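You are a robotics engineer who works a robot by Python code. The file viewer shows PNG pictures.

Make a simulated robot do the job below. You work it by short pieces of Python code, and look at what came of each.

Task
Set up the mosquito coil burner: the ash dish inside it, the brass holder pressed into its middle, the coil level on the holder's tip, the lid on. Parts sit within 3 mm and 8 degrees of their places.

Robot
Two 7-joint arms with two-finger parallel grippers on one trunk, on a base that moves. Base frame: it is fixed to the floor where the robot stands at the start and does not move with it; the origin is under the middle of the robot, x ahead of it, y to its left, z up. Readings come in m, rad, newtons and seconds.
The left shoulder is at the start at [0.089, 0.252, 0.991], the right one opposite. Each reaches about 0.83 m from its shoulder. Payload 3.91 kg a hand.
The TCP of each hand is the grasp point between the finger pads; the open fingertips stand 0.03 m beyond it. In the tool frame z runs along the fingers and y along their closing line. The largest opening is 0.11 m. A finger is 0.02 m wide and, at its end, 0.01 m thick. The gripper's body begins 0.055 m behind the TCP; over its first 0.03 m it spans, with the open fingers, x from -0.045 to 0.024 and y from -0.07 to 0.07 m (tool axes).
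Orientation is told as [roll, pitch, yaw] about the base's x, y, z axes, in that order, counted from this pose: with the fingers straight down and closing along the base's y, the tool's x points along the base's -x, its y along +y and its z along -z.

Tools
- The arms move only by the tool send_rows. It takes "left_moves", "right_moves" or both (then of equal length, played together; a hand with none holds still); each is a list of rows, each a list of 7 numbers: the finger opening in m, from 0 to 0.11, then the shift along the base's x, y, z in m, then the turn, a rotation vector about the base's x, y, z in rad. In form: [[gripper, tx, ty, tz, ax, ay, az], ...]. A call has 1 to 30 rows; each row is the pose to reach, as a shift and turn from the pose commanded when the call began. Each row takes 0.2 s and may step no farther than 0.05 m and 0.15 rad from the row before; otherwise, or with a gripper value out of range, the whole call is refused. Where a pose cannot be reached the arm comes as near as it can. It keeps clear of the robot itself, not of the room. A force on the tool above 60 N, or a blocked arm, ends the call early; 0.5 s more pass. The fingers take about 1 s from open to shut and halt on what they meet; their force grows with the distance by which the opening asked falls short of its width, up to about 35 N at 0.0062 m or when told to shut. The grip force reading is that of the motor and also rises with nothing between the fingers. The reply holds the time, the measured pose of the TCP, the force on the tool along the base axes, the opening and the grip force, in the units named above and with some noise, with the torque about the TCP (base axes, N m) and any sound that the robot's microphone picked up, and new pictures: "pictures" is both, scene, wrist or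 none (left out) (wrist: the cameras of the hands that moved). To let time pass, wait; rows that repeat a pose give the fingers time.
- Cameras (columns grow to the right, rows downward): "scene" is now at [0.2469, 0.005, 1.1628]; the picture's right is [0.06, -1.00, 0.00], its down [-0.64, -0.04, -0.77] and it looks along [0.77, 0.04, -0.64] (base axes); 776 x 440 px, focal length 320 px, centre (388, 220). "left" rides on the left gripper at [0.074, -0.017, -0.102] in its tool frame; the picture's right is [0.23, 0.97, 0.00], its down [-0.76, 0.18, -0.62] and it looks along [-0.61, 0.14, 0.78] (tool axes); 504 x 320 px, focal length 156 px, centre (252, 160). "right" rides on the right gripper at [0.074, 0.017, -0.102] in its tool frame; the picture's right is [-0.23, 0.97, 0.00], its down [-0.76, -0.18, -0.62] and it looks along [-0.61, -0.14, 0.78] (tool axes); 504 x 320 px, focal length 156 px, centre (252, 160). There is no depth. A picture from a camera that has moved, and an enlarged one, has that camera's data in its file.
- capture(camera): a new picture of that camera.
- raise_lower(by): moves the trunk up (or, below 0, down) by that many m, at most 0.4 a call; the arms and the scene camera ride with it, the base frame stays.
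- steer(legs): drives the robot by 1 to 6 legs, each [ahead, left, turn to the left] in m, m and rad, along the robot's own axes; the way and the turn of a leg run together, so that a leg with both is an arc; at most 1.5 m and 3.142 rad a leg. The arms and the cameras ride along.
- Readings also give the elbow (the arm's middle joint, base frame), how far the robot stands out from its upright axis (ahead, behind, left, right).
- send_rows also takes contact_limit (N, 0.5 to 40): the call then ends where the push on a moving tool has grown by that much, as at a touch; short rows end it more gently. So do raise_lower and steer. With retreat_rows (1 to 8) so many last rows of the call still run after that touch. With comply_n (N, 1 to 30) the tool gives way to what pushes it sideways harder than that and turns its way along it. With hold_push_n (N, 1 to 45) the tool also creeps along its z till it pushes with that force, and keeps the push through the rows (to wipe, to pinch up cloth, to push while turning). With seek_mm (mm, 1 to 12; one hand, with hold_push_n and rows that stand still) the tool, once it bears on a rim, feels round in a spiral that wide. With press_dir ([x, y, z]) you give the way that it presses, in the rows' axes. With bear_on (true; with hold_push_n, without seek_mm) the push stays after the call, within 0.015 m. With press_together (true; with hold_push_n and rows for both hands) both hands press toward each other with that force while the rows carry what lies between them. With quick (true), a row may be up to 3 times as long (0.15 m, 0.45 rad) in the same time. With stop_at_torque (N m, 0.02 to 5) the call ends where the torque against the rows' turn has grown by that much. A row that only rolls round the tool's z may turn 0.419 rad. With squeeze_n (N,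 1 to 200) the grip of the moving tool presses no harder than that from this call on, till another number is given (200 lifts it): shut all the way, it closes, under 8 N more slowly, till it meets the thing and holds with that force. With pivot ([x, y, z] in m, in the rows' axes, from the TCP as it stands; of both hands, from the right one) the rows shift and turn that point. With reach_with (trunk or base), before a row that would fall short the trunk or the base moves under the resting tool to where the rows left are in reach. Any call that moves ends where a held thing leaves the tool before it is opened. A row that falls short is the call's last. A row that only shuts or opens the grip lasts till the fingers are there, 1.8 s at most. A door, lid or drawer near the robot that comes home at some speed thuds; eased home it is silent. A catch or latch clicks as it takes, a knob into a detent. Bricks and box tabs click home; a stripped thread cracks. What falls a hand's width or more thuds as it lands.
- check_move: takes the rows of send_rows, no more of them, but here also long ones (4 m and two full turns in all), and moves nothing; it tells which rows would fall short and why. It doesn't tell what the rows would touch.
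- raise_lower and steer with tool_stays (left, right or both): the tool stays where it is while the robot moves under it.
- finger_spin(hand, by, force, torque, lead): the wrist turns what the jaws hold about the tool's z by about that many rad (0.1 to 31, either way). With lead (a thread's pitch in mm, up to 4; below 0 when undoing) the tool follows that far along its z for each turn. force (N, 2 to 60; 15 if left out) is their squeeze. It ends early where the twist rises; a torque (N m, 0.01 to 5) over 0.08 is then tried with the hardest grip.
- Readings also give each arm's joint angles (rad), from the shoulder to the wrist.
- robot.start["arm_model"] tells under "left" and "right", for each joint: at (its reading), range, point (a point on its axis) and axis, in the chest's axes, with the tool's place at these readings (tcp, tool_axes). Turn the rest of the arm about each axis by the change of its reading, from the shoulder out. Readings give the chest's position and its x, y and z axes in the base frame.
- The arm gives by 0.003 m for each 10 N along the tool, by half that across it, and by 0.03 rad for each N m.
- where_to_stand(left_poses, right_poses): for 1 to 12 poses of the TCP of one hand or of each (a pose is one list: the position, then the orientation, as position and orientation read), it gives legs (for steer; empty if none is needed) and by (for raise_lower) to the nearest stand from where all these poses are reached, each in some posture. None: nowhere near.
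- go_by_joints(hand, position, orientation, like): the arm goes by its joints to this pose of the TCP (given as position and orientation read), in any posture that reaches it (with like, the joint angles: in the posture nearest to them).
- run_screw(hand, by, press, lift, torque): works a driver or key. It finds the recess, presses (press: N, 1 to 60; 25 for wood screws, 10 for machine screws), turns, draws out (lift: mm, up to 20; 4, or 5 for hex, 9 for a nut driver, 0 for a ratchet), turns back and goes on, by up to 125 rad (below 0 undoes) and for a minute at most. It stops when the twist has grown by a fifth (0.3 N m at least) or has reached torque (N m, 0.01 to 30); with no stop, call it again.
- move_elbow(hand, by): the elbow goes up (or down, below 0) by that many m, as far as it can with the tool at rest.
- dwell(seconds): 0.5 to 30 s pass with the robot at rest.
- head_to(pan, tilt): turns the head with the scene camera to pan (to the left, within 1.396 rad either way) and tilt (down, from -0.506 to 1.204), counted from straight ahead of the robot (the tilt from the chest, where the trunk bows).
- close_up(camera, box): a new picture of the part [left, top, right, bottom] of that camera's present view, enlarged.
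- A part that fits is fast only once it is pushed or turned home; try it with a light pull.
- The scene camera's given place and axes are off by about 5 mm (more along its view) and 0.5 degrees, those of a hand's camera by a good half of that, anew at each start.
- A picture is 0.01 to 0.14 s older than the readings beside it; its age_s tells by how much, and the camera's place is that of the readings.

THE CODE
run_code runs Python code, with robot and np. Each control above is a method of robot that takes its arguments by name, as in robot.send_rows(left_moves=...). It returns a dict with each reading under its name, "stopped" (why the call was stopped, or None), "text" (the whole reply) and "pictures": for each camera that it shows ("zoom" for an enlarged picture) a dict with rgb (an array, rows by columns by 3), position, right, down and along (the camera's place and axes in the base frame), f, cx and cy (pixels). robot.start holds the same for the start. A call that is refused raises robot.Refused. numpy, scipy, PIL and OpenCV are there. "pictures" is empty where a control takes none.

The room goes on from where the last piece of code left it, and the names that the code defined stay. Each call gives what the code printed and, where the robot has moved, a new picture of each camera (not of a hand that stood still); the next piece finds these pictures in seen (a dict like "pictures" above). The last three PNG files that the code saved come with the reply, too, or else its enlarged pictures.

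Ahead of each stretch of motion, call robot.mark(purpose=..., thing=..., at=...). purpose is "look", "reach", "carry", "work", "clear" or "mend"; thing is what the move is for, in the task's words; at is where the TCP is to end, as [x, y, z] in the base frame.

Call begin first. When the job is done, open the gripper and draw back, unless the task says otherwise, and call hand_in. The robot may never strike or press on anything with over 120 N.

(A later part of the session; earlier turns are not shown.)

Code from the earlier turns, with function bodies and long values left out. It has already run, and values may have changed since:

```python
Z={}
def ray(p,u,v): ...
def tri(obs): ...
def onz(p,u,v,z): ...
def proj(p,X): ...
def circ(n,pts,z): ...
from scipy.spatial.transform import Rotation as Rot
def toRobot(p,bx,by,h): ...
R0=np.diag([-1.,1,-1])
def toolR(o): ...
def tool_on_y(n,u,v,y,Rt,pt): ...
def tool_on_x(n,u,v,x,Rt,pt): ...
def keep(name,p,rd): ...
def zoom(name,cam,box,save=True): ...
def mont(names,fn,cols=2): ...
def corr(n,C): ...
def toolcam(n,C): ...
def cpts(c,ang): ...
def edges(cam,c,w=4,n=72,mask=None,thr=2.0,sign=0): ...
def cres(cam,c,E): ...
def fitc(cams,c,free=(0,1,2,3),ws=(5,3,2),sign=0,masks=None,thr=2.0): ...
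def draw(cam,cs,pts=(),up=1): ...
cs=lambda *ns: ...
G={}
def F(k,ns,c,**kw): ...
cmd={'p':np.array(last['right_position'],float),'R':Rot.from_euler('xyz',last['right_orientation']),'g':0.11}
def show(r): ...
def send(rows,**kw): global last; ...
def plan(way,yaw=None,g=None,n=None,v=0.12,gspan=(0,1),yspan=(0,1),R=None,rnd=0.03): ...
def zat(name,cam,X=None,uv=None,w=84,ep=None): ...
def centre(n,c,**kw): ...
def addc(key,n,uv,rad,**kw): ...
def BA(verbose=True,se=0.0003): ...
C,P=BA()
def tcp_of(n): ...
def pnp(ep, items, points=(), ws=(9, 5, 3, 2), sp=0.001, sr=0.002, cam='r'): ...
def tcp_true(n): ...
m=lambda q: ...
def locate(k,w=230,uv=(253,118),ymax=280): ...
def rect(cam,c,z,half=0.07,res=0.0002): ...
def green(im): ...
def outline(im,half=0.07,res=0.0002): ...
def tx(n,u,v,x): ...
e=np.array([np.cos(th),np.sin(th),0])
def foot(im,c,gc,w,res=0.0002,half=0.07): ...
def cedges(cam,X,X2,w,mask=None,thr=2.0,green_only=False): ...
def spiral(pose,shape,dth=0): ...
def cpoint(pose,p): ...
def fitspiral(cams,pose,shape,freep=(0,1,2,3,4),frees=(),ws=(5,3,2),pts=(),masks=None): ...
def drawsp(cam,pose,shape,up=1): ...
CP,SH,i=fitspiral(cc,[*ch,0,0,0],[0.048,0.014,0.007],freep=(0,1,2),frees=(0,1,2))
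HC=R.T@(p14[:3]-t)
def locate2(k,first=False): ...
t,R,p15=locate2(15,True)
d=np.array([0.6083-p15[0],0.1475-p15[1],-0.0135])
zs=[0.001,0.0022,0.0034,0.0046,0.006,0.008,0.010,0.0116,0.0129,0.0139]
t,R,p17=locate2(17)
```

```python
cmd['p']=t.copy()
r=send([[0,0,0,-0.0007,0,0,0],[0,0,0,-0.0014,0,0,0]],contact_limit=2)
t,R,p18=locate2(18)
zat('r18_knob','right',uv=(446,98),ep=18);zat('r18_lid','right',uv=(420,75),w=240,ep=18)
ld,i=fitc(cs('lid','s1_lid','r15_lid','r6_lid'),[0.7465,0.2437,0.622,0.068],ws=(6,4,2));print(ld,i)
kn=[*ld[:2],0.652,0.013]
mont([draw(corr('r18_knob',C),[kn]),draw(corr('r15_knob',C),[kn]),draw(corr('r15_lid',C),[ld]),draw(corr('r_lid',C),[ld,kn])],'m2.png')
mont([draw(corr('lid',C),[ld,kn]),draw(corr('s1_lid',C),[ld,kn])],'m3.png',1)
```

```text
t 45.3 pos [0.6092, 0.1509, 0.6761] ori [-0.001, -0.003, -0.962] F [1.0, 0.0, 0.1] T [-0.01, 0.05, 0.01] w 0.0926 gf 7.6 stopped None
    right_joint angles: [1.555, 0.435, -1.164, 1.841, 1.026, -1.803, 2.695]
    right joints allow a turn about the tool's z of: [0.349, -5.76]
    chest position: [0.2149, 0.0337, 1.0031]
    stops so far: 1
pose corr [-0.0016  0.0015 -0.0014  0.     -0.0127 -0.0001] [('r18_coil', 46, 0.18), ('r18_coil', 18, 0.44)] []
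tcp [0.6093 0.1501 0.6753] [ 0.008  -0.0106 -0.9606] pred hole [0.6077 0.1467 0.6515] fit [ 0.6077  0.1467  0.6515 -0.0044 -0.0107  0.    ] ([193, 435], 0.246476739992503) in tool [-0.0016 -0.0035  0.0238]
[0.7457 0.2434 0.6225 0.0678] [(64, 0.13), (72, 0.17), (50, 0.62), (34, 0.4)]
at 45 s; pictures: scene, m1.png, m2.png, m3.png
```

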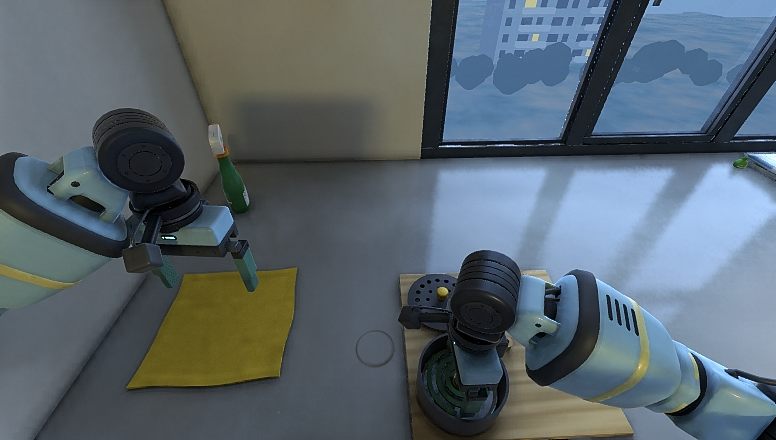

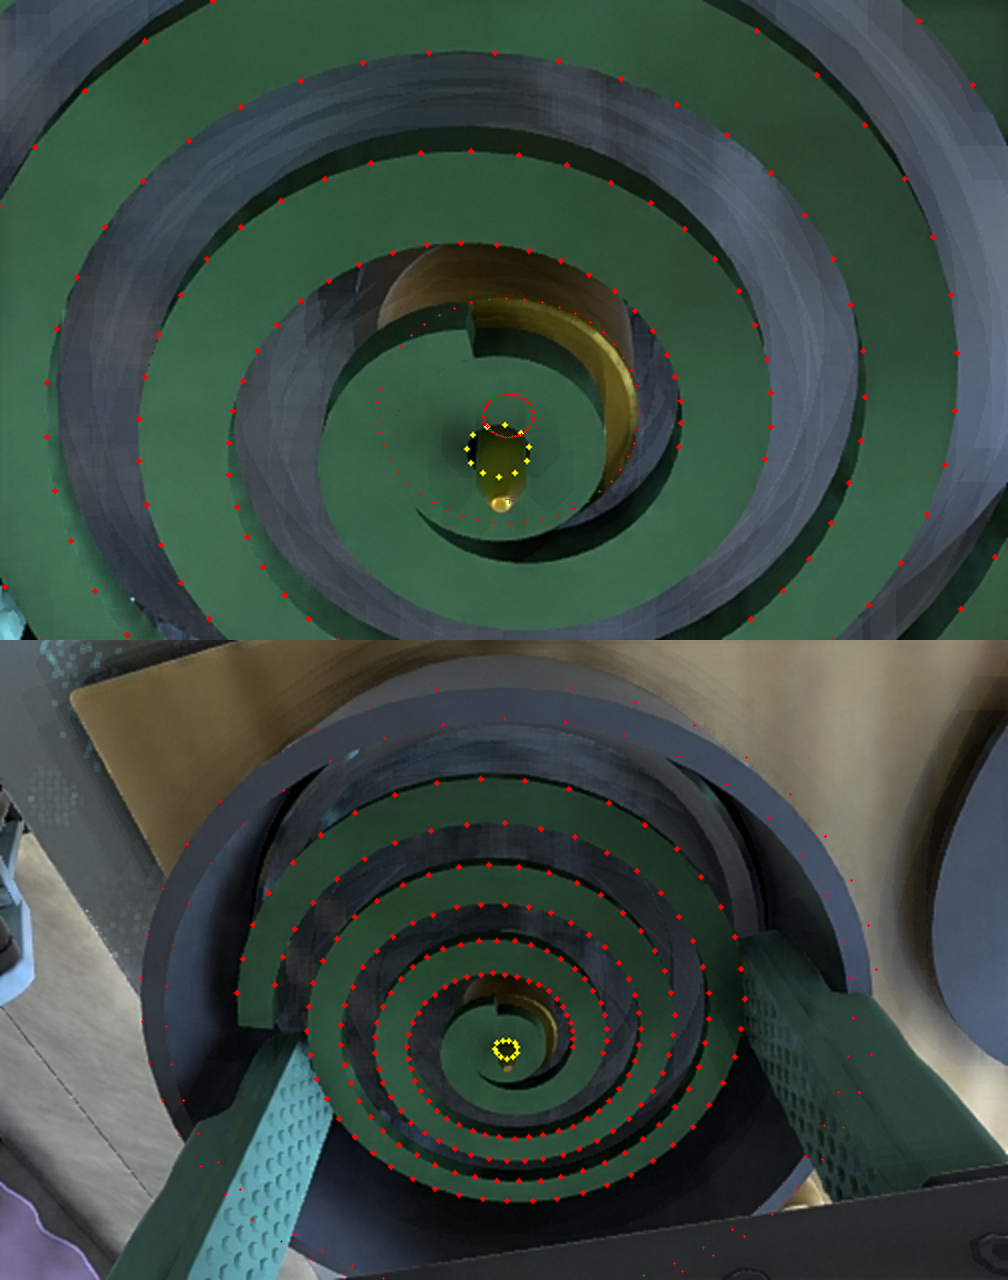

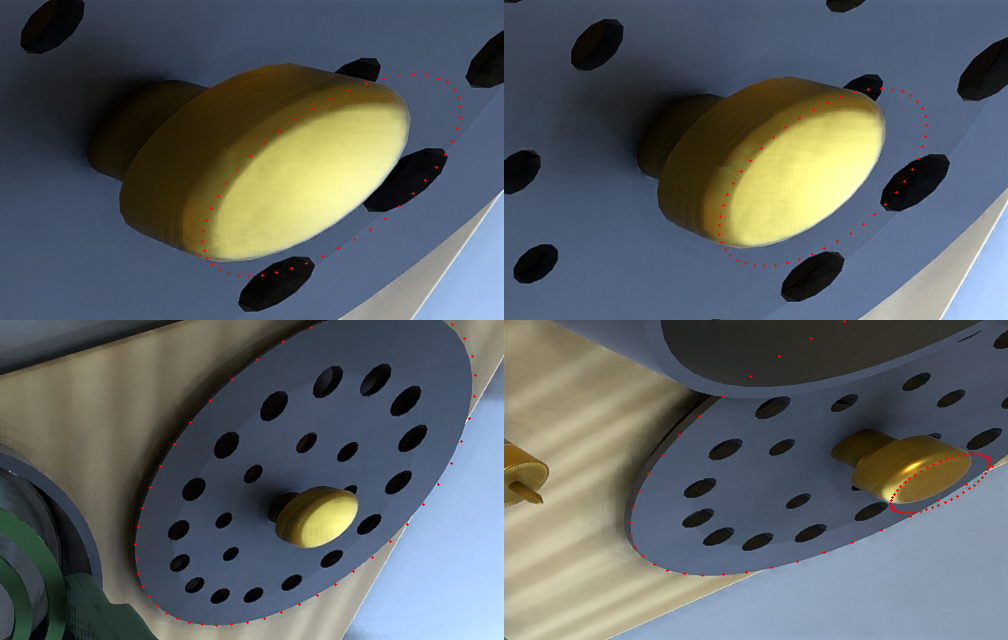

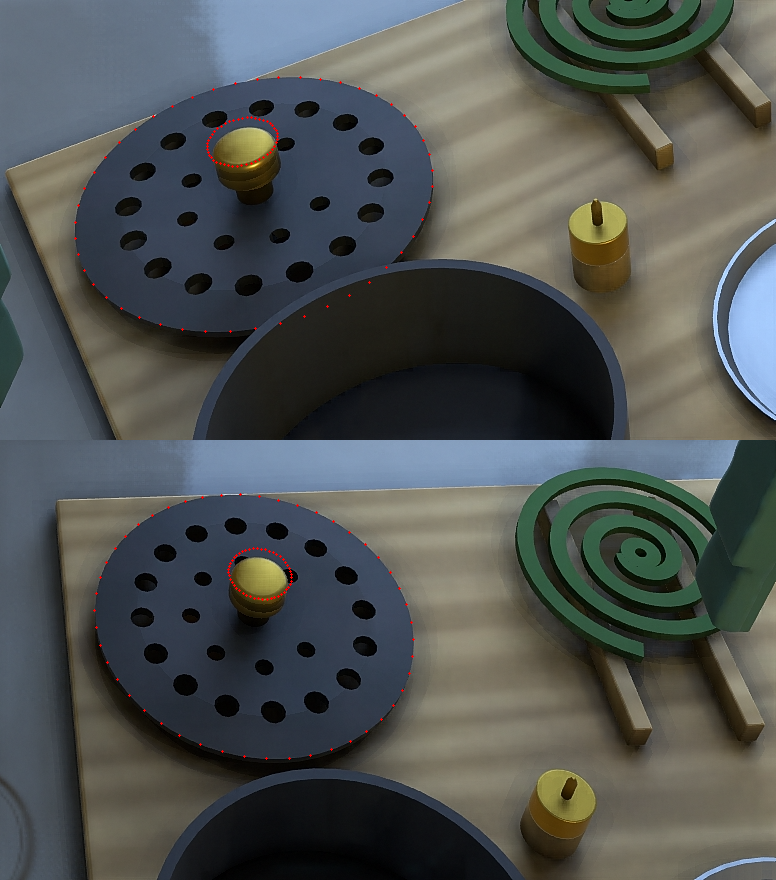

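```python
robot.mark(purpose='clear',thing='coil',at=[0.6095,0.1505,0.715])
cmd['p']=np.array([0.6099,0.151,0.6756])
r=send([[0.097,*(-0.0007*e),0,0,0]])
def locate3(k):
    zat(f'r{k}_hole','right',uv=(251,132),ep=k);zat(f'r{k}_coil','right',uv=(250,122),w=230,ep=k);n=f'r{k}_coil'
    pnp(k,[(n,G['pot_o'],0,lambda q:q[1]<225 and not(abs(q[0]-255)<70) and not(q[0]>380 and q[1]>165)),(n,G['pot'],1,lambda q:q[1]<150)],ws=(12,6,3,2))
    t,R=tcp_true(f'r{k}_hole')
    p,_,i=fitspiral(cs(f'r{k}_hole',n),[0.6083,0.1475,0.6515,0,0,0],SH,freep=(0,1,2,3,4),ws=(8,5,3,2))
    print('tcp',t,Rot.from_matrix(R@R0).as_euler('xyz'),'fit',p,i)
    c1=dict(corr(f'r{k}_hole',C));c1['rgb']=drawsp(c1,p,SH);c2=dict(corr(n,C));c2['rgb']=drawsp(c2,p,SH)
    mont([draw(c1,[],[[0.6083,0.1475,0.659]]),draw(c2,[G['pot'],G['pot_o']])],'m1.png')
    return t,R,p
t,R,p19=locate3(19)
```

```text
t 45.9 pos [0.6089, 0.1507, 0.6762] ori [0.001, -0.003, -0.962] F [1.5, 1.3, 0.1] T [0.04, -0.01, -0.01] w 0.0964 gf 1.1 stopped None
    right_joint angles: [1.555, 0.436, -1.164, 1.845, 1.025, -1.803, 2.697]
    right joints allow a turn about the tool's z of: [0.349, -5.76]
    chest position: [0.215, 0.0339, 1.0031]
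    stops so far: 1
pose corr [-0.0012  0.0008 -0.0006  0.0003  0.0001 -0.0002] [('r19_coil', 49, 0.02), ('r19_coil', 34, 0.23)] []
tcp [0.608  0.1493 0.6757] [-0.0007 -0.0028 -0.9609] fit [ 0.6076  0.147   0.6519 -0.0074  0.0054  0.    ] ([203, 442], 0.24282886295585535)
at 46 s; pictures: scene, right, m1.png
```

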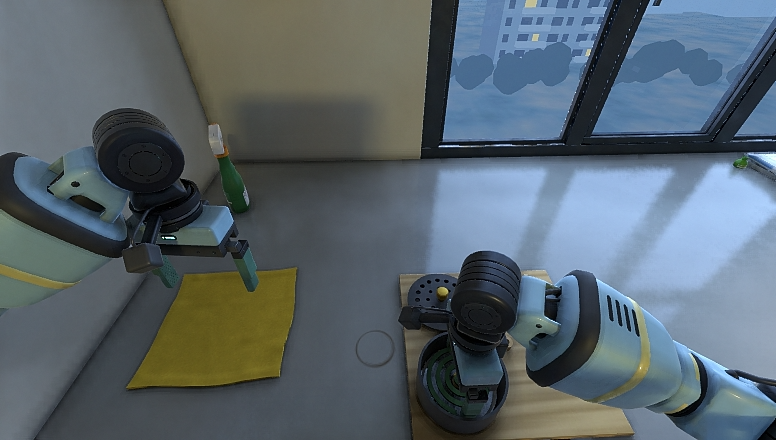

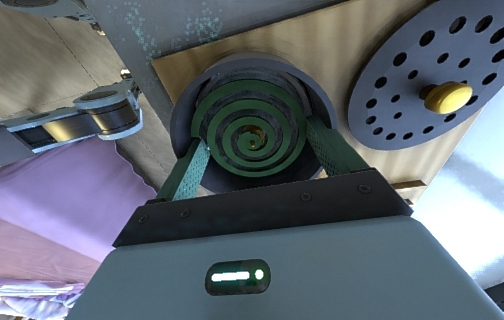

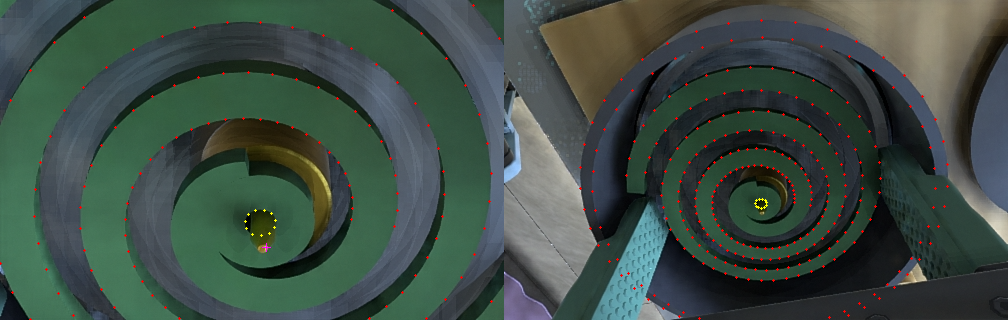

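```python
r=robot.dwell(seconds=1.0);show(r);last=r
zat('r20_fp','right',uv=(315,132),ep=19);zat('r20_fm','right',uv=(195,150),ep=19);zat('s20_pot','scene',[0.6083,0.1475,0.66],w=190,ep=20)
def br(im,g=0.6): return (255*(im/255.)**g).astype(np.uint8)
mont([br(Z['r20_fp']['rgb']),br(Z['r20_fm']['rgb'])],'m1.png')
mont([br(Z['s15_pot']['rgb']),br(Z['s20_pot']['rgb'])],'m2.png',1)
for n in('s15_pot','s20_pot'):
    print(n,Z[n]['position'],fitc(cs(n),G['pot_o'],free=(0,1),ws=(6,3,2),masks=[lambda q:q[1]>200 or q[0]<320]))
t,R=tcp_true('r19_hole');print('hole in tool',R.T@(p19[:3]-t))
```

```text
t 46.9 pos [0.6087, 0.1507, 0.6761] ori [0.001, -0.003, -0.962] F [2.2, 0.2, 0.7] T [0.04, -0.04, 0.01] w 0.0965 gf 1.0 stopped None
    right_mean force: [1.75, 0.9, 0.05]
    right_joint angles: [1.555, 0.436, -1.164, 1.845, 1.025, -1.803, 2.697]
    chest position: [0.2149, 0.0338, 1.0031]
    stops so far: 1
s15_pot [0.3637 0.1245 1.1626] (array([0.6087, 0.148 , 0.669 , 0.0678]), [(38, 0.19)])
s20_pot [0.3638 0.1246 1.1625] (array([0.6102, 0.1493, 0.669 , 0.0678]), [(48, 0.05)])
hole in tool [-0.0016 -0.0016  0.0238]
at 47 s; pictures: scene, m1.png, m2.png
```

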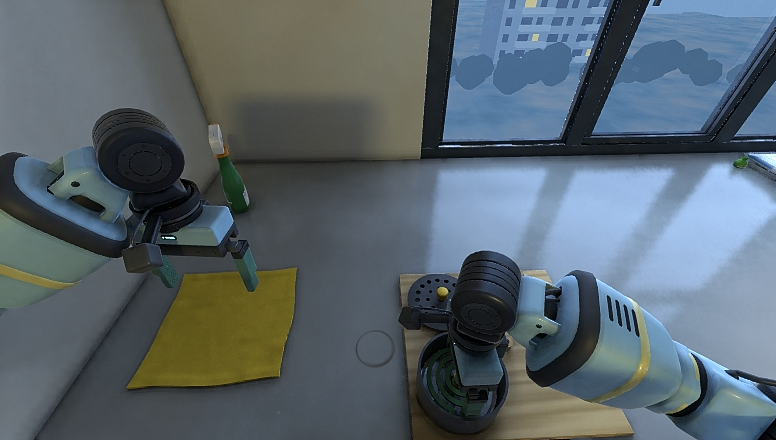

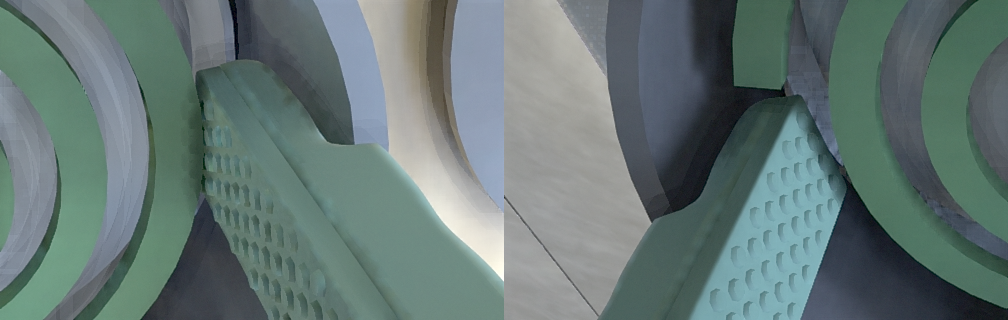

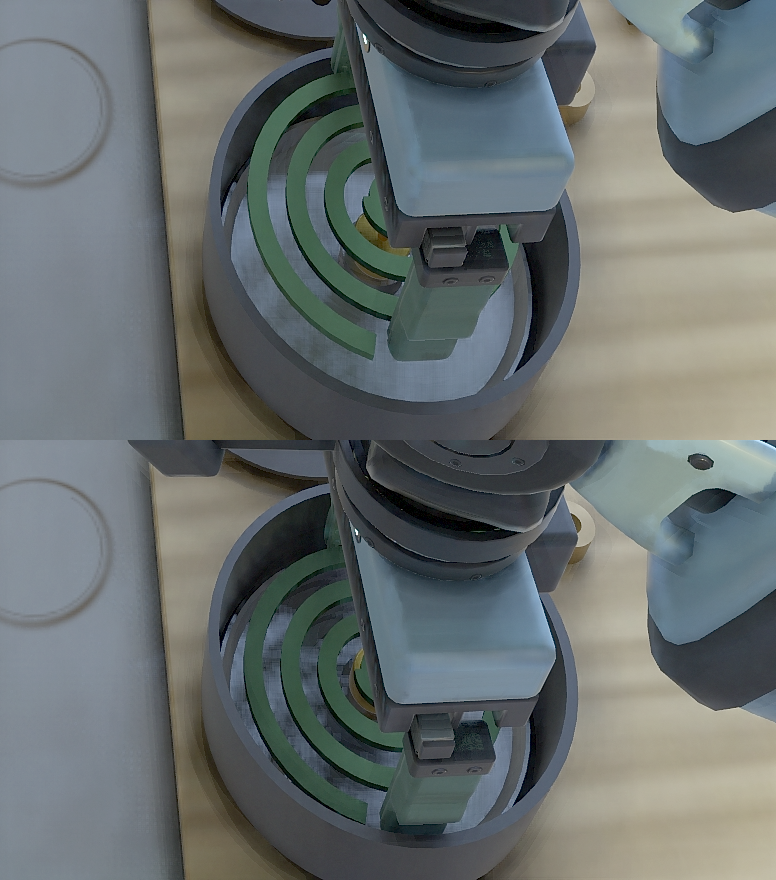

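```python
r=send([[0.097,*(0.0012*e),0,0,0]])
t,R,p21=locate3(21);print('hole in tool',R.T@(p21[:3]-t))
zat('r21_fp','right',uv=(315,132),ep=21);mont([br(Z['r20_fp']['rgb']),br(Z['r21_fp']['rgb'])],'m2.png')
```

```text
t 47.3 pos [0.6088, 0.1507, 0.676] ori [-0.001, -0.003, -0.962] F [0.2, 0.7, 0.1] T [0.07, 0.0, -0.02] w 0.0964 gf 1.3 stopped None
    right_joint angles: [1.555, 0.436, -1.164, 1.845, 1.025, -1.803, 2.697]
    right joints allow a turn about the tool's z of: [0.349, -5.76]
    chest position: [0.2149, 0.0338, 1.0031]
    stops so far: 1
pose corr [-0.0005 -0.0007  0.0007 -0.0004  0.0001 -0.0002] [('r21_coil', 49, 0.24), ('r21_coil', 34, 0.25)] []
tcp [0.6078 0.1493 0.6757] [-0.0005 -0.0036 -0.9617] fit [ 0.6076  0.1469  0.6519 -0.0089  0.0067  0.    ] ([204, 436], 0.24416202724913239)
hole in tool [-0.0017 -0.0016  0.0237]
at 47 s; pictures: scene, m1.png, m2.png
```

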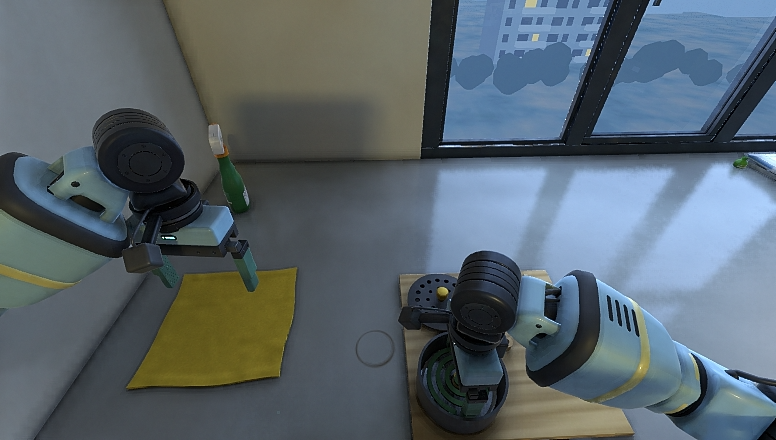

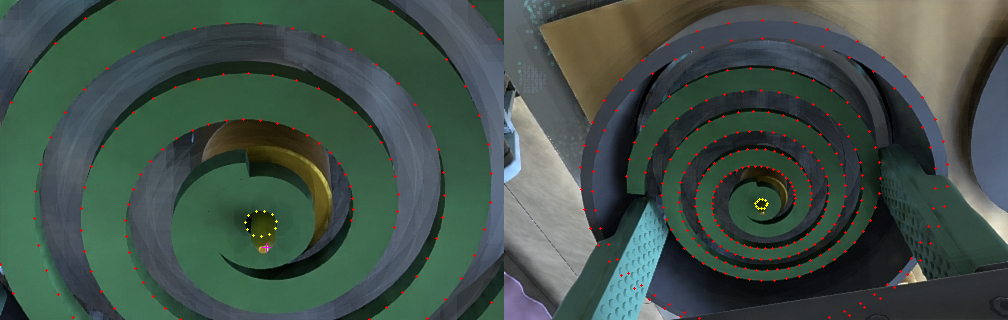

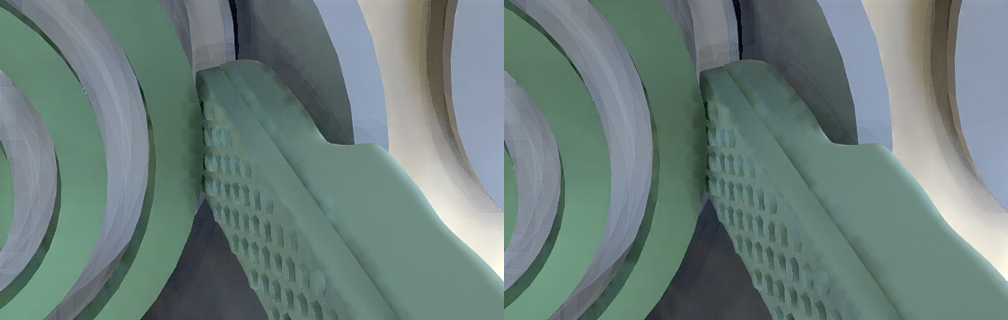

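```python
r=send([[0.097,*(0.0007*e+[0,0,0.0005]),0,0,0],[0.097,*(0.0009*e+[0,0,0.002]),0,0,0],[0.097,*(0.0009*e+[0,0,0.0045]),0,0,0],[0.097,*(0.0009*e+[0,0,0.008]),0,0,0]])
t,R,p22=locate3(22);print('hole in tool',R.T@(p22[:3]-t))
zat('r22_fp','right',uv=(315,132),ep=22);mont([br(Z['r21_fp']['rgb']),br(Z['r22_fp']['rgb'])],'m2.png')
```

```text
t 48.4 pos [0.6099, 0.1515, 0.6839] ori [-0.001, -0.003, -0.962] F [-0.4, 0.4, 0.4] T [0.02, -0.01, -0.04] w 0.0965 gf 0.1 stopped None
    right_joint angles: [1.566, 0.433, -1.152, 1.848, 1.038, -1.82, 2.7]
    right joints allow a turn about the tool's z of: [0.349, -5.76]
    chest position: [0.2148, 0.0338, 1.0031]
    stops so far: 1
pose corr [-0.0011 -0.0004 -0.0015 -0.0002  0.0003 -0.0003] [('r22_coil', 50, 0.01), ('r22_coil', 34, 0.25)] []
tcp [0.6087 0.1501 0.6839] [-0.0005 -0.0038 -0.9632] fit [ 0.6076  0.1469  0.6518  0.0052 -0.013   0.    ] ([227, 431], 0.24124703482026277)
hole in tool [-0.0019 -0.0027  0.0321]
at 48 s; pictures: scene, right, m1.png, m2.png
```

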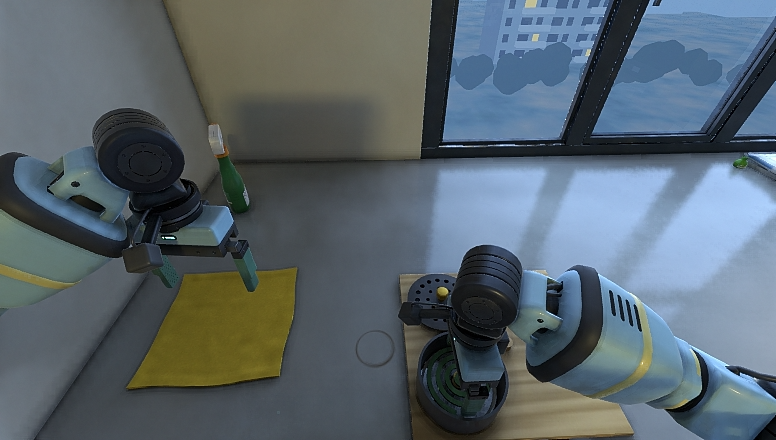

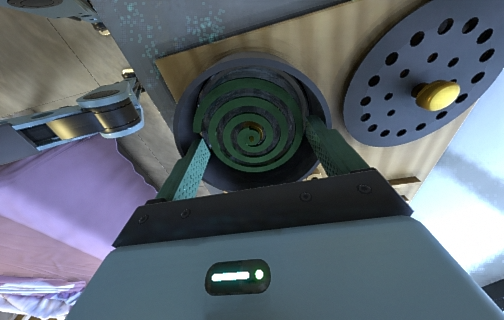

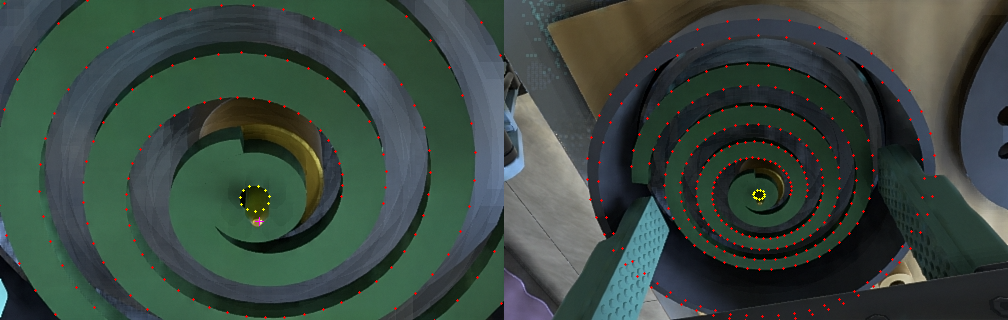

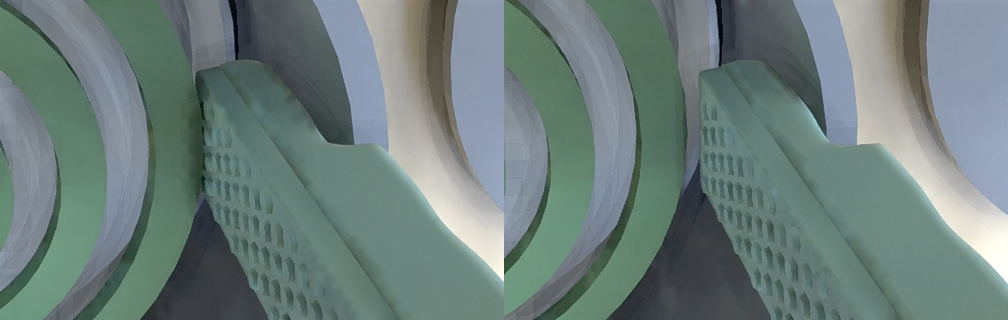

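```python
cmd['p']=np.array([0.6101,0.1514,0.6839])
robot.mark(purpose='reach',thing='lid',at=[0.7457,0.2434,0.665])
r=send(plan([[0.6101,0.1514,0.716],[0.7457,0.2434,0.716],[0.7457,0.2434,0.666]],g=0.044,gspan=(0.1,0.7),v=0.11,rnd=0.02))
zat('r23_knob','right',uv=(253,138),ep=23);zat('r23_lid','right',uv=(253,118),w=230,ep=23);zat('s23_pot','scene',[0.6083,0.1475,0.66],w=190,ep=23);zat('s23_c','scene',[0.6083,0.1475,0.652],w=129,ep=23)
print(tcp_true('r23_knob')[0])
mont([draw(corr('r23_knob',C),[[*ld[:2],0.649,0.012]]),draw(corr('r23_lid',C),[ld])],'m1.png')
mont([br(Z['s23_pot']['rgb'],0.75),br(Z['s23_c']['rgb'],0.75)],'m2.png',1)
```

```text
t 51.1 pos [0.747, 0.243, 0.6657] ori [-0.005, -0.002, -0.963] F [0.2, -0.5, 0.4] T [0.01, -0.03, 0.01] w 0.0634 gf 0.0 stopped None
    right_joint angles: [1.768, 0.131, -1.147, 0.977, 1.018, -1.611, 2.217]
    right joints allow a turn about the tool's z of: [0.873, -5.236]
    chest position: [0.2147, 0.0345, 1.0029]
    stops so far: 1
[0.7474 0.243  0.6657]
at 52 s; pictures: scene, right, m1.png, m2.png
```

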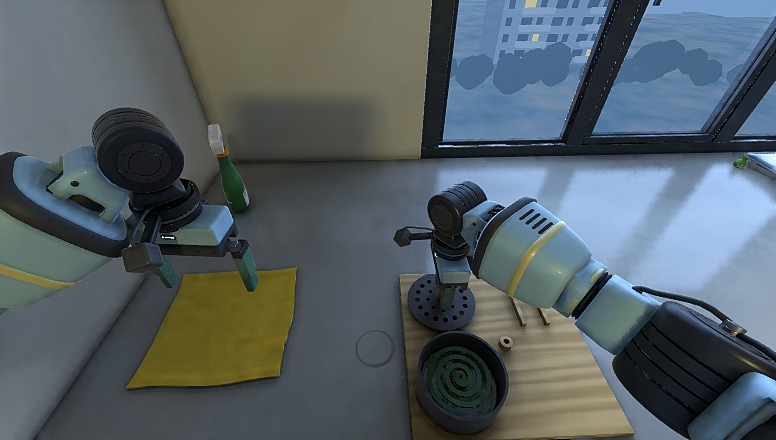

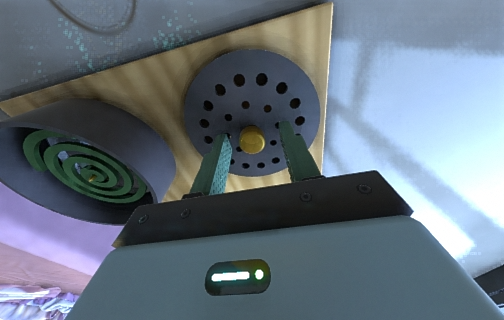

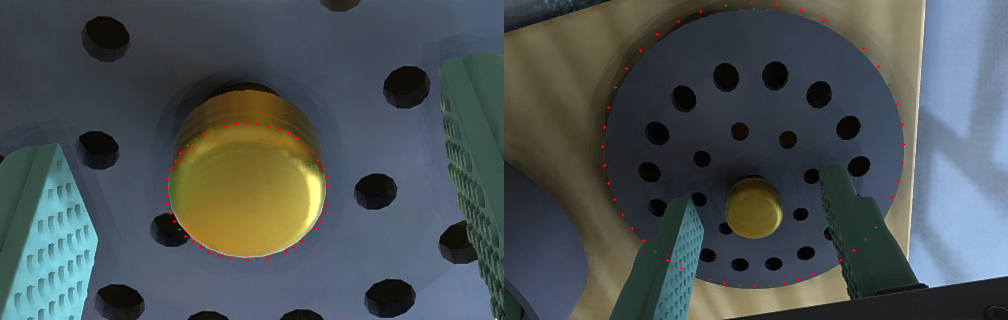

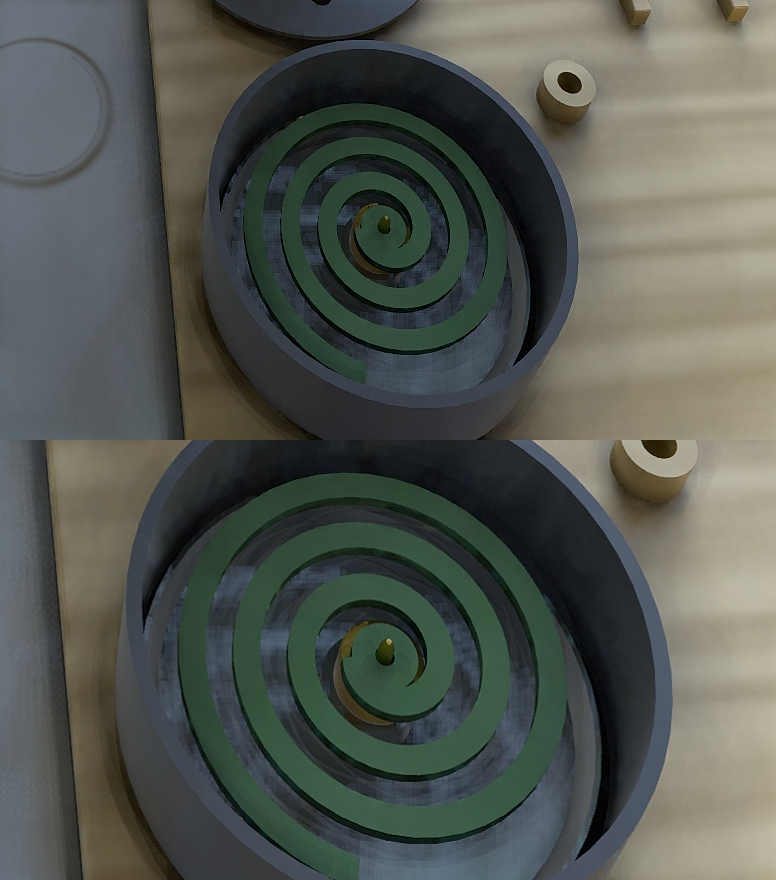

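```python
pn,i=fitc(cs('s23_pot'),G['pot'],free=(0,1),ws=(6,3,2),sign=1);print('pot now',pn,i)
pn2,i=fitc(cs('s23_pot'),[*pn[:3],0.0678],free=(0,1),ws=(3,2));print(pn2,i)
pc,_,i=fitspiral(cs('s23_c'),[pn[0]-0.0005,pn[1]-0.0005,0.6518,0,0,0],SH,freep=(0,1,3,4),ws=(8,5,3,2));print('coil',pc,i)
zat('r23_pot','right',uv=(90,165),w=190,ep=23)
G['pot']=pn;G['pot_o']=np.r_[pn[:3],0.0678]
pnp(23,[('r23_pot',G['pot'],1,lambda q:q[1]<260),('r23_pot',G['pot_o'],0,lambda q:q[1]<280 and q[0]<380),('r23_lid',ld,0,lambda q:q[1]<200)],ws=(14,8,4,3))
l23,i=fitc(cs('r23_lid'),ld,free=(0,1,2),ws=(4,3,2),masks=[lambda q:q[1]<230 or abs(q[0]-255)<40]);print('lid',l23,i)
t,R=tcp_true('r23_knob');print('tcp',t,Rot.from_matrix(R@R0).as_euler('xyz'),'lid in tool',R.T@(l23[:3]-t))
pc2,_,i=fitspiral(cs('s23_c','r23_pot'),pc,SH,freep=(0,1,2,3,4),ws=(5,3,2));print('coil both',pc2,i)
c2=dict(corr('r23_pot',C));c2['rgb']=drawsp(c2,pc2,SH)
mont([draw(corr('r23_knob',C),[[*l23[:2],0.647,0.012],[*l23[:2],0.638,0.012]]),draw(corr('r23_lid',C),[l23]),draw(c2,[G['pot'],G['pot_o']])],'m1.png')
```

```text
pot now [0.6102 0.1493 0.669  0.0638] [(60, 0.0)]
[0.6101 0.1493 0.669  0.0678] [(69, 0.22)]
coil [ 0.6094  0.1488  0.6518  0.0093 -0.0106  0.    ] ([429], 0.24481022693411422)
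pose corr [-0.0008  0.0015 -0.0012  0.0009  0.0005 -0.0014] [('r23_pot', 44, 0.22), ('r23_pot', 39, 0.03), ('r23_lid', 77, 0.51)] []
lid [0.7458 0.2434 0.6216 0.0678] [(51, 0.19)]
tcp [0.7464 0.2445 0.6644] [-0.0014 -0.0009 -0.9614] lid in tool [-0.0005 -0.0011  0.0428]
coil both [ 0.6094  0.1488  0.6517  0.0094 -0.0116  0.    ] ([429, 383], 0.2481474745639937)
at 52 s; pictures: m1.png
```

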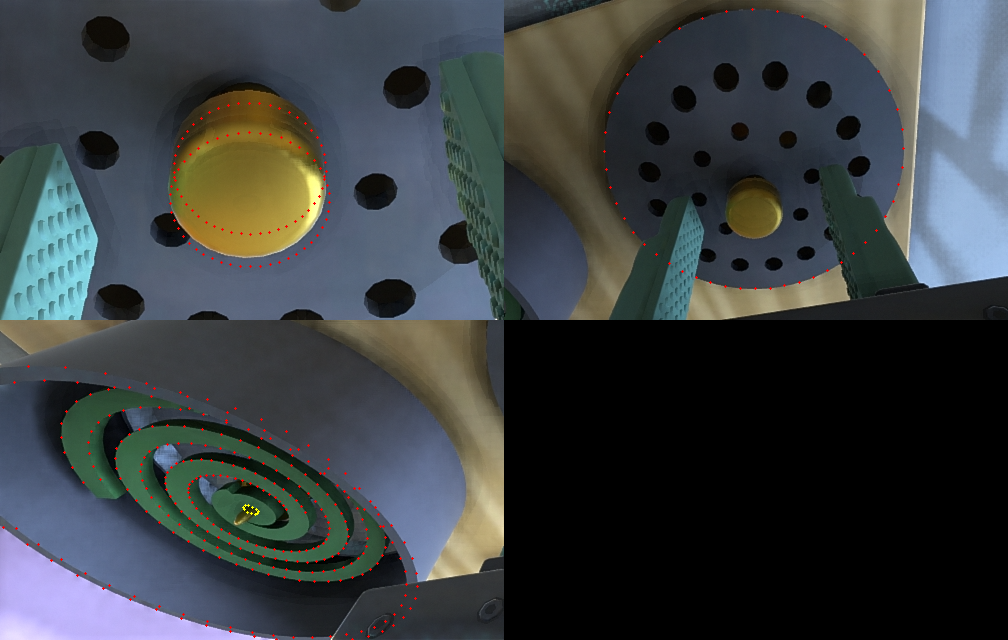

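```python
cmd['p']=t.copy()
d=np.array([0.7458,0.2434,0.6625])-t
r=send([[0.032,*d,0,0,0],[0.0,*d,0,0,0]],squeeze_n=22)
zat('r24_knob','right',uv=(253,138),ep=24);zat('r24_lid','right',uv=(253,118),w=230,ep=24);zat('r24_pot','right',uv=(90,165),w=190,ep=24)
pnp(24,[('r24_pot',G['pot'],1,lambda q:q[1]<260),('r24_pot',G['pot_o'],0,lambda q:q[1]<280 and q[0]<380),('r24_lid',l23,0,lambda q:q[1]<200)],ws=(14,8,4,3))
l24,i=fitc(cs('r24_lid'),l23,free=(0,1,2),ws=(4,3,2),masks=[lambda q:q[1]<250]);print('lid',l24,i)
t,R=tcp_true('r24_knob');LT=R.T@(l24[:3]-t);print('tcp',t,Rot.from_matrix(R@R0).as_euler('xyz'),'lid in tool',LT)
mont([Z['r24_knob']['rgb'],draw(corr('r24_lid',C),[l24])],'m1.png')
```

```text
t 53.3 pos [0.7458, 0.2426, 0.6634] ori [0.004, -0.002, -0.96] F [0.0, -0.4, 0.3] T [0.01, 0.0, 0.03] w 0.0232 gf 19.9 stopped None
    right_joint angles: [1.759, 0.14, -1.147, 1.002, 1.009, -1.607, 2.227]
    right joints allow a turn about the tool's z of: [0.873, -5.236]
    chest position: [0.2147, 0.0345, 1.0029]
    stops so far: 1
pose corr [ 0.0002  0.001  -0.      0.0022  0.0002  0.0012] [('r24_pot', 45, 0.24), ('r24_pot', 38, 0.04), ('r24_lid', 77, 0.24)] []
lid [0.7458 0.2434 0.6217 0.0678] [(50, 0.21)]
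tcp [0.7463 0.2426 0.6638] [ 0.0037 -0.0016 -0.9598] lid in tool [ 0.001  -0.0001  0.0421]
at 53 s; pictures: scene, right, m1.png
```

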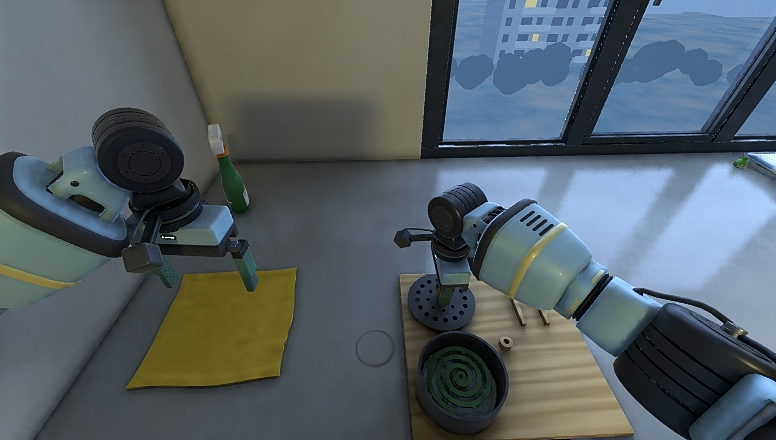

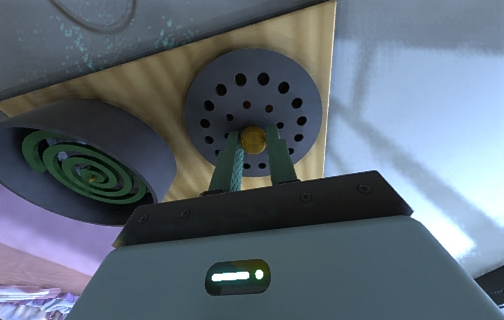

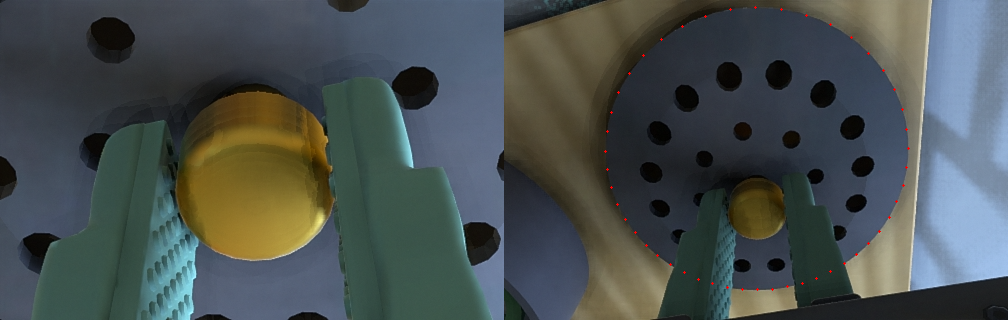

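```python
cmd['p']=t.copy();tg=G['pot'][:3]-R@LT;print(tg)
rows=plan([[t[0],t[1],0.736],[tg[0],tg[1],0.736],[tg[0],tg[1],0.7265]],v=0.09,rnd=0.022)
ck=robot.check_move(right_moves=rows)['text'];print(ck)
if 'every row' in ck:
    robot.mark(purpose='carry',thing='lid',at=[tg[0],tg[1],0.714])
    r=send(rows)
    zat('r25_lid','right',uv=(253,112),w=230,ep=25);zat('s25_pot','scene',[0.61,0.149,0.665],w=190,ep=25);zat('r25_top','right',uv=(253,70),w=160,ep=25)
    mont([draw(corr('r25_lid',C),[G['pot_o']]),br(Z['r25_top']['rgb'])],'m1.png');mont([br(draw(corr('s25_pot',C),[G['pot_o']]),0.7)],'m2.png',1)
```

```text
[0.6106 0.1485 0.7111]
every row is in reach
t 56.4 pos [0.611, 0.1484, 0.7266] ori [-0.005, -0.001, -0.959] F [0.3, 0.0, -3.1] T [0.03, 0.0, 0.03] w 0.0232 gf 20.6 stopped None
    right_joint angles: [1.676, 0.456, -1.173, 1.892, 1.159, -1.845, 2.759]
    right joints allow a turn about the tool's z of: [0.349, -5.76]
    chest position: [0.2149, 0.0347, 1.0031]
    stops so far: 1
at 56 s; pictures: scene, right, m1.png, m2.png
```

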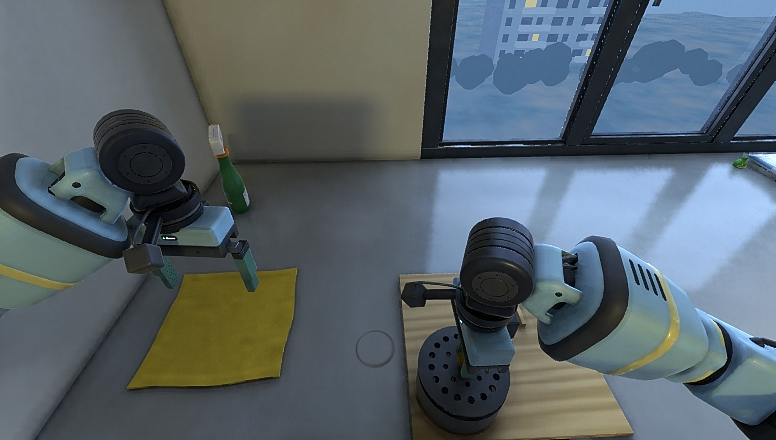

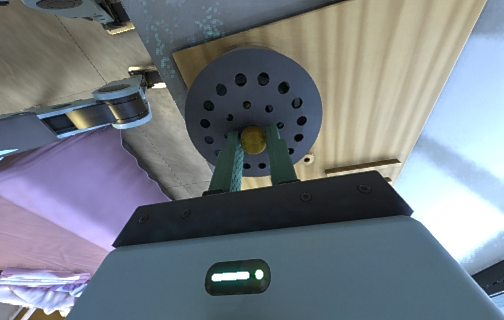

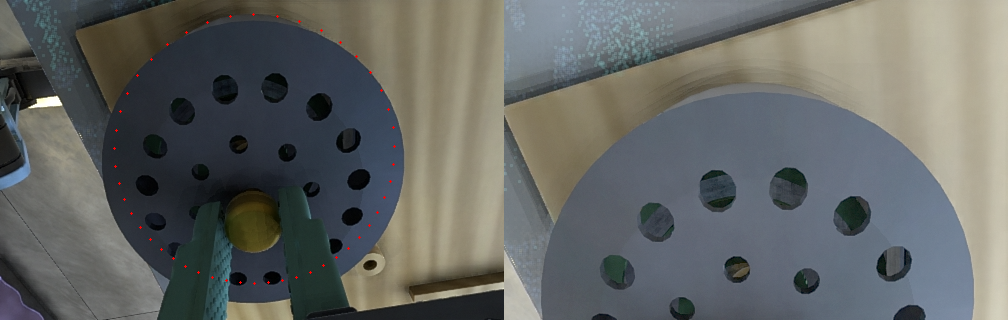

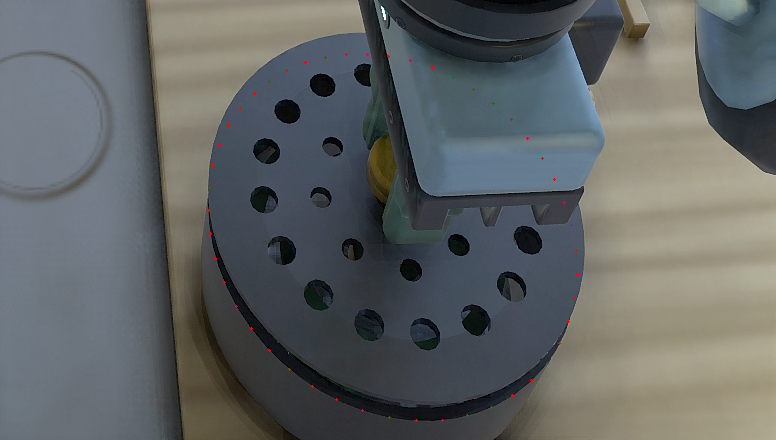

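```python
zat('r25_stand','right',[0.7228,0.1056,0.6285],ep=25)
st_,i=fitc(cs('s23_pot','r13_stand'),[0.7228,0.1056,0.6285,0.011],ws=(8,4,2));print('stand',st_,i)
pnp(25,[('s25_pot',G['pot_o'],0,lambda q:q[1]>300)],cam='s',ws=(2,2),sp=0.0003,sr=0.0005)
t,R=tcp_true('r25_lid');l0=np.r_[t+R@LT,0.0678];print('pred',l0)
ms=lambda q:(q[1]<200 and q[0]<350) or (q[0]>560 and 225<q[1]<300)
a,i=fitc(cs('s25_pot'),l0,free=(0,1),ws=(6,3,2),masks=[ms]);print('scene, z fixed',a,i)
a2,i=fitc(cs('s25_pot'),a,free=(0,1,2),ws=(2,2),masks=[lambda q:not(q[0]>350 and q[1]<225)]);print('scene',a2,i)
b,i=fitc(cs('r25_lid'),l0,free=(0,1,2),ws=(4,3,2),masks=[lambda q:q[1]<250]);print('hand raw',b,i,R.T@(b[:3]-t))
pnp(25,[('r25_stand',st_,0,None),('r25_top',[*G['pot'][:2],0.613,0.0678],0,lambda q:abs(q[0]-255)<60 and q[1]<130)],ws=(12,6,3),sr=0.001)
t,R=tcp_true('r25_lid');print('hand corrected',t+R@LT)
mont([br(draw(corr('s25_pot',C),[G['pot_o'],a2]),0.7)],'m2.png',1)
mont([draw(corr('r25_stand',C),[st_]),br(draw(corr('r25_top',C),[[*G['pot'][:2],0.613,0.0678],G['pot_o']]))],'m1.png')
```

```text
stand [0.7225 0.1058 0.6288 0.0109] [(72, 0.1), (11, 0.87)]
pose corr [-0.      0.     -0.      0.0001  0.0001  0.    ] [('s25_pot', 51, 0.08)] []
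pred [0.6099 0.1481 0.6851 0.0678]
scene, z fixed [0.6094 0.1501 0.6851 0.0678] [(21, 0.22)]
scene [0.6091 0.1503 0.6848 0.0678] [(48, 0.39)]
hand raw [0.6098 0.1481 0.6851 0.0678] [(45, 0.24)] [ 0.001  -0.0002  0.0421]
pose corr [-0.0003 -0.001  -0.0029 -0.0002  0.0001  0.0157] [('r25_stand', 115, 0.21), ('r25_top', 8, 1.14)] []
hand corrected [0.6107 0.1476 0.6823]
at 56 s; pictures: m2.png, m1.png
```

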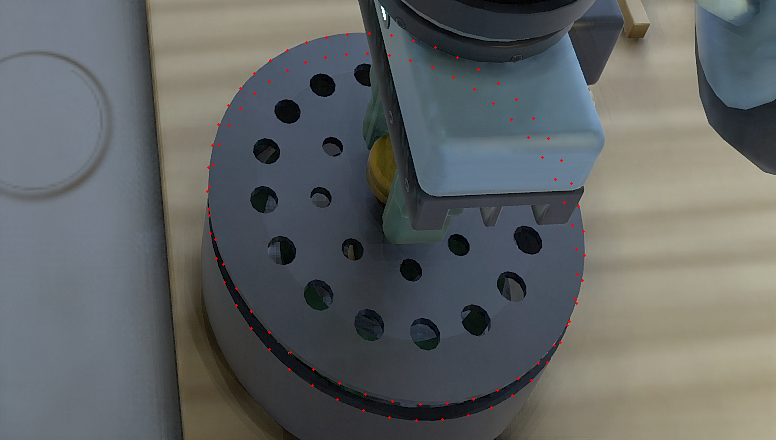

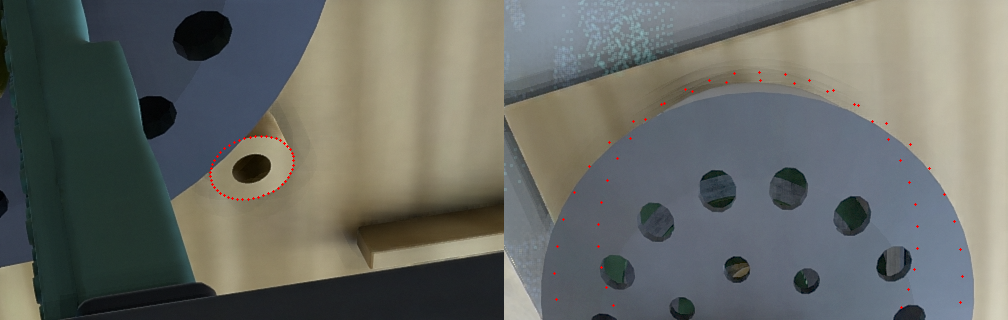

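```python
C.pop(('r',25));t,R=tcp_true('r25_lid');cmd['p']=t.copy()
zs=[0.002,0.004,0.006,0.008,0.010,0.0115,0.013,0.0145,0.016,0.0175]
r=send([[0,0.0006,-0.0006,-z,0,0,0] for z in zs],contact_limit=6)
zat('s26_pot','scene',[0.61,0.149,0.665],w=190,ep=26);zat('r26_lid','right',uv=(253,112),w=230,ep=26)
t,R=tcp_true('r26_lid');l0=np.r_[t+R@LT,0.0678];print('pred',l0)
a,i=fitc(cs('s26_pot'),l0,free=(0,1),ws=(6,3,2),masks=[ms]);print('scene, z fixed',a,i)
mont([br(Z['s26_pot']['rgb'],0.7),br(draw(corr('s26_pot',C),[G['pot_o'],a]),0.7)],'m2.png',1)
```

```text
t 58.8 pos [0.6108, 0.1482, 0.7136] ori [0.002, 0.0, -0.962] F [-0.5, 0.0, -3.0] T [0.03, 0.03, 0.06] w 0.0232 gf 19.8 stopped stopped in row 9 (right hand): the force on the tool changed by as much as was asked; the commanded pose now lies on the row's line, as far along as the tool got
    right_joint angles: [1.655, 0.463, -1.183, 1.89, 1.133, -1.822, 2.747]
    right joints allow a turn about the tool's z of: [0.349, -5.76]
    chest position: [0.2147, 0.0347, 1.0031]
    stops so far: 1
    stopped in row 9 (right hand): the force on the tool changed by as much as was asked; the commanded pose now lies on the row's line, as far along as the tool got
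pred [0.6109 0.1467 0.6732 0.0678]
scene, z fixed [0.6102 0.149  0.6732 0.0678] [(20, 0.21)]
at 59 s; pictures: scene, right, m2.png
```

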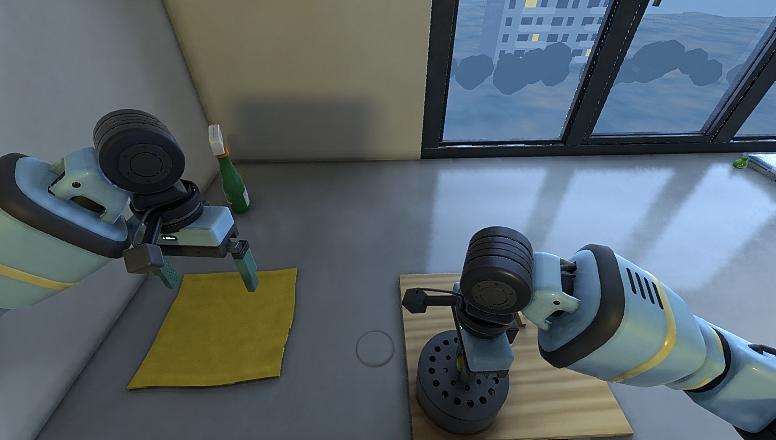

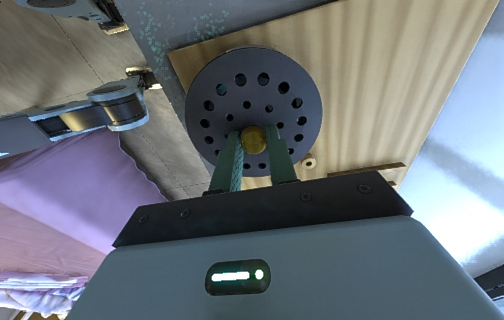

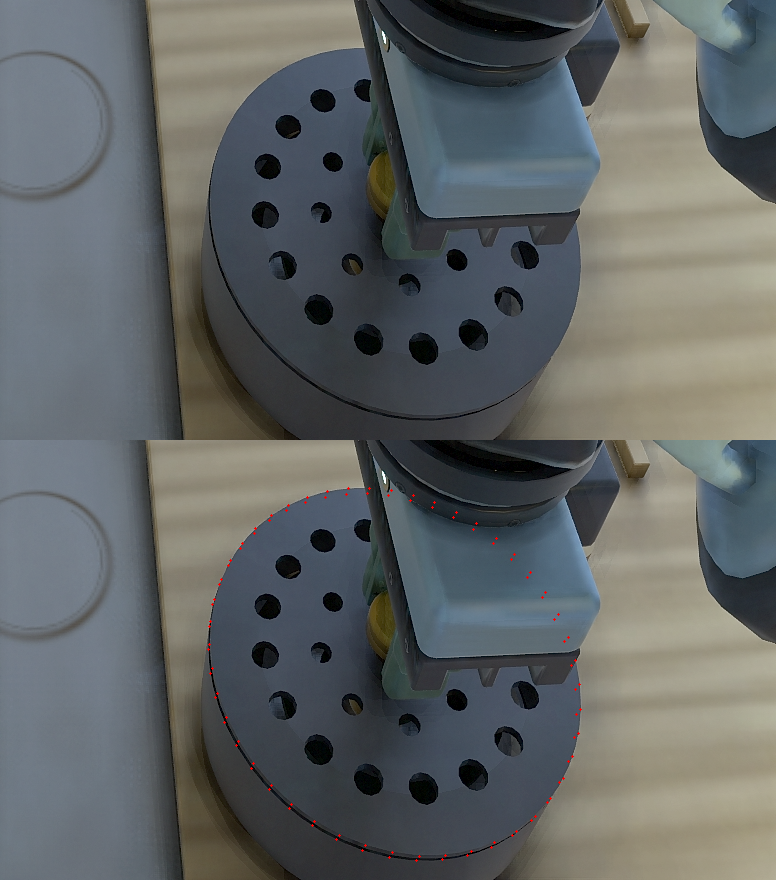

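```python
robot.mark(purpose='work',thing='lid',at=[0.6108,0.1482,0.713])
r=send([[0,0,0,-z,0,0,0] for z in (0.0015,0.0035,0.0055)])
zat('s27_pot','scene',[0.61,0.149,0.665],w=190,ep=27)
mont([br(Z['s27_pot']['rgb'],0.7)],'m2.png',1)
```

```text
t 59.7 pos [0.6107, 0.1479, 0.7136] ori [0.002, 0.001, -0.958] F [-0.6, -1.3, 8.8] T [-0.02, 0.13, 0.1] w 0.0232 gf 20.4 stopped None
    right_joint angles: [1.653, 0.463, -1.182, 1.888, 1.133, -1.822, 2.744]
    right joints allow a turn about the tool's z of: [0.349, -5.76]
    chest position: [0.2154, 0.0346, 1.0036]
    stops so far: 1
at 60 s; pictures: scene, m2.png
```

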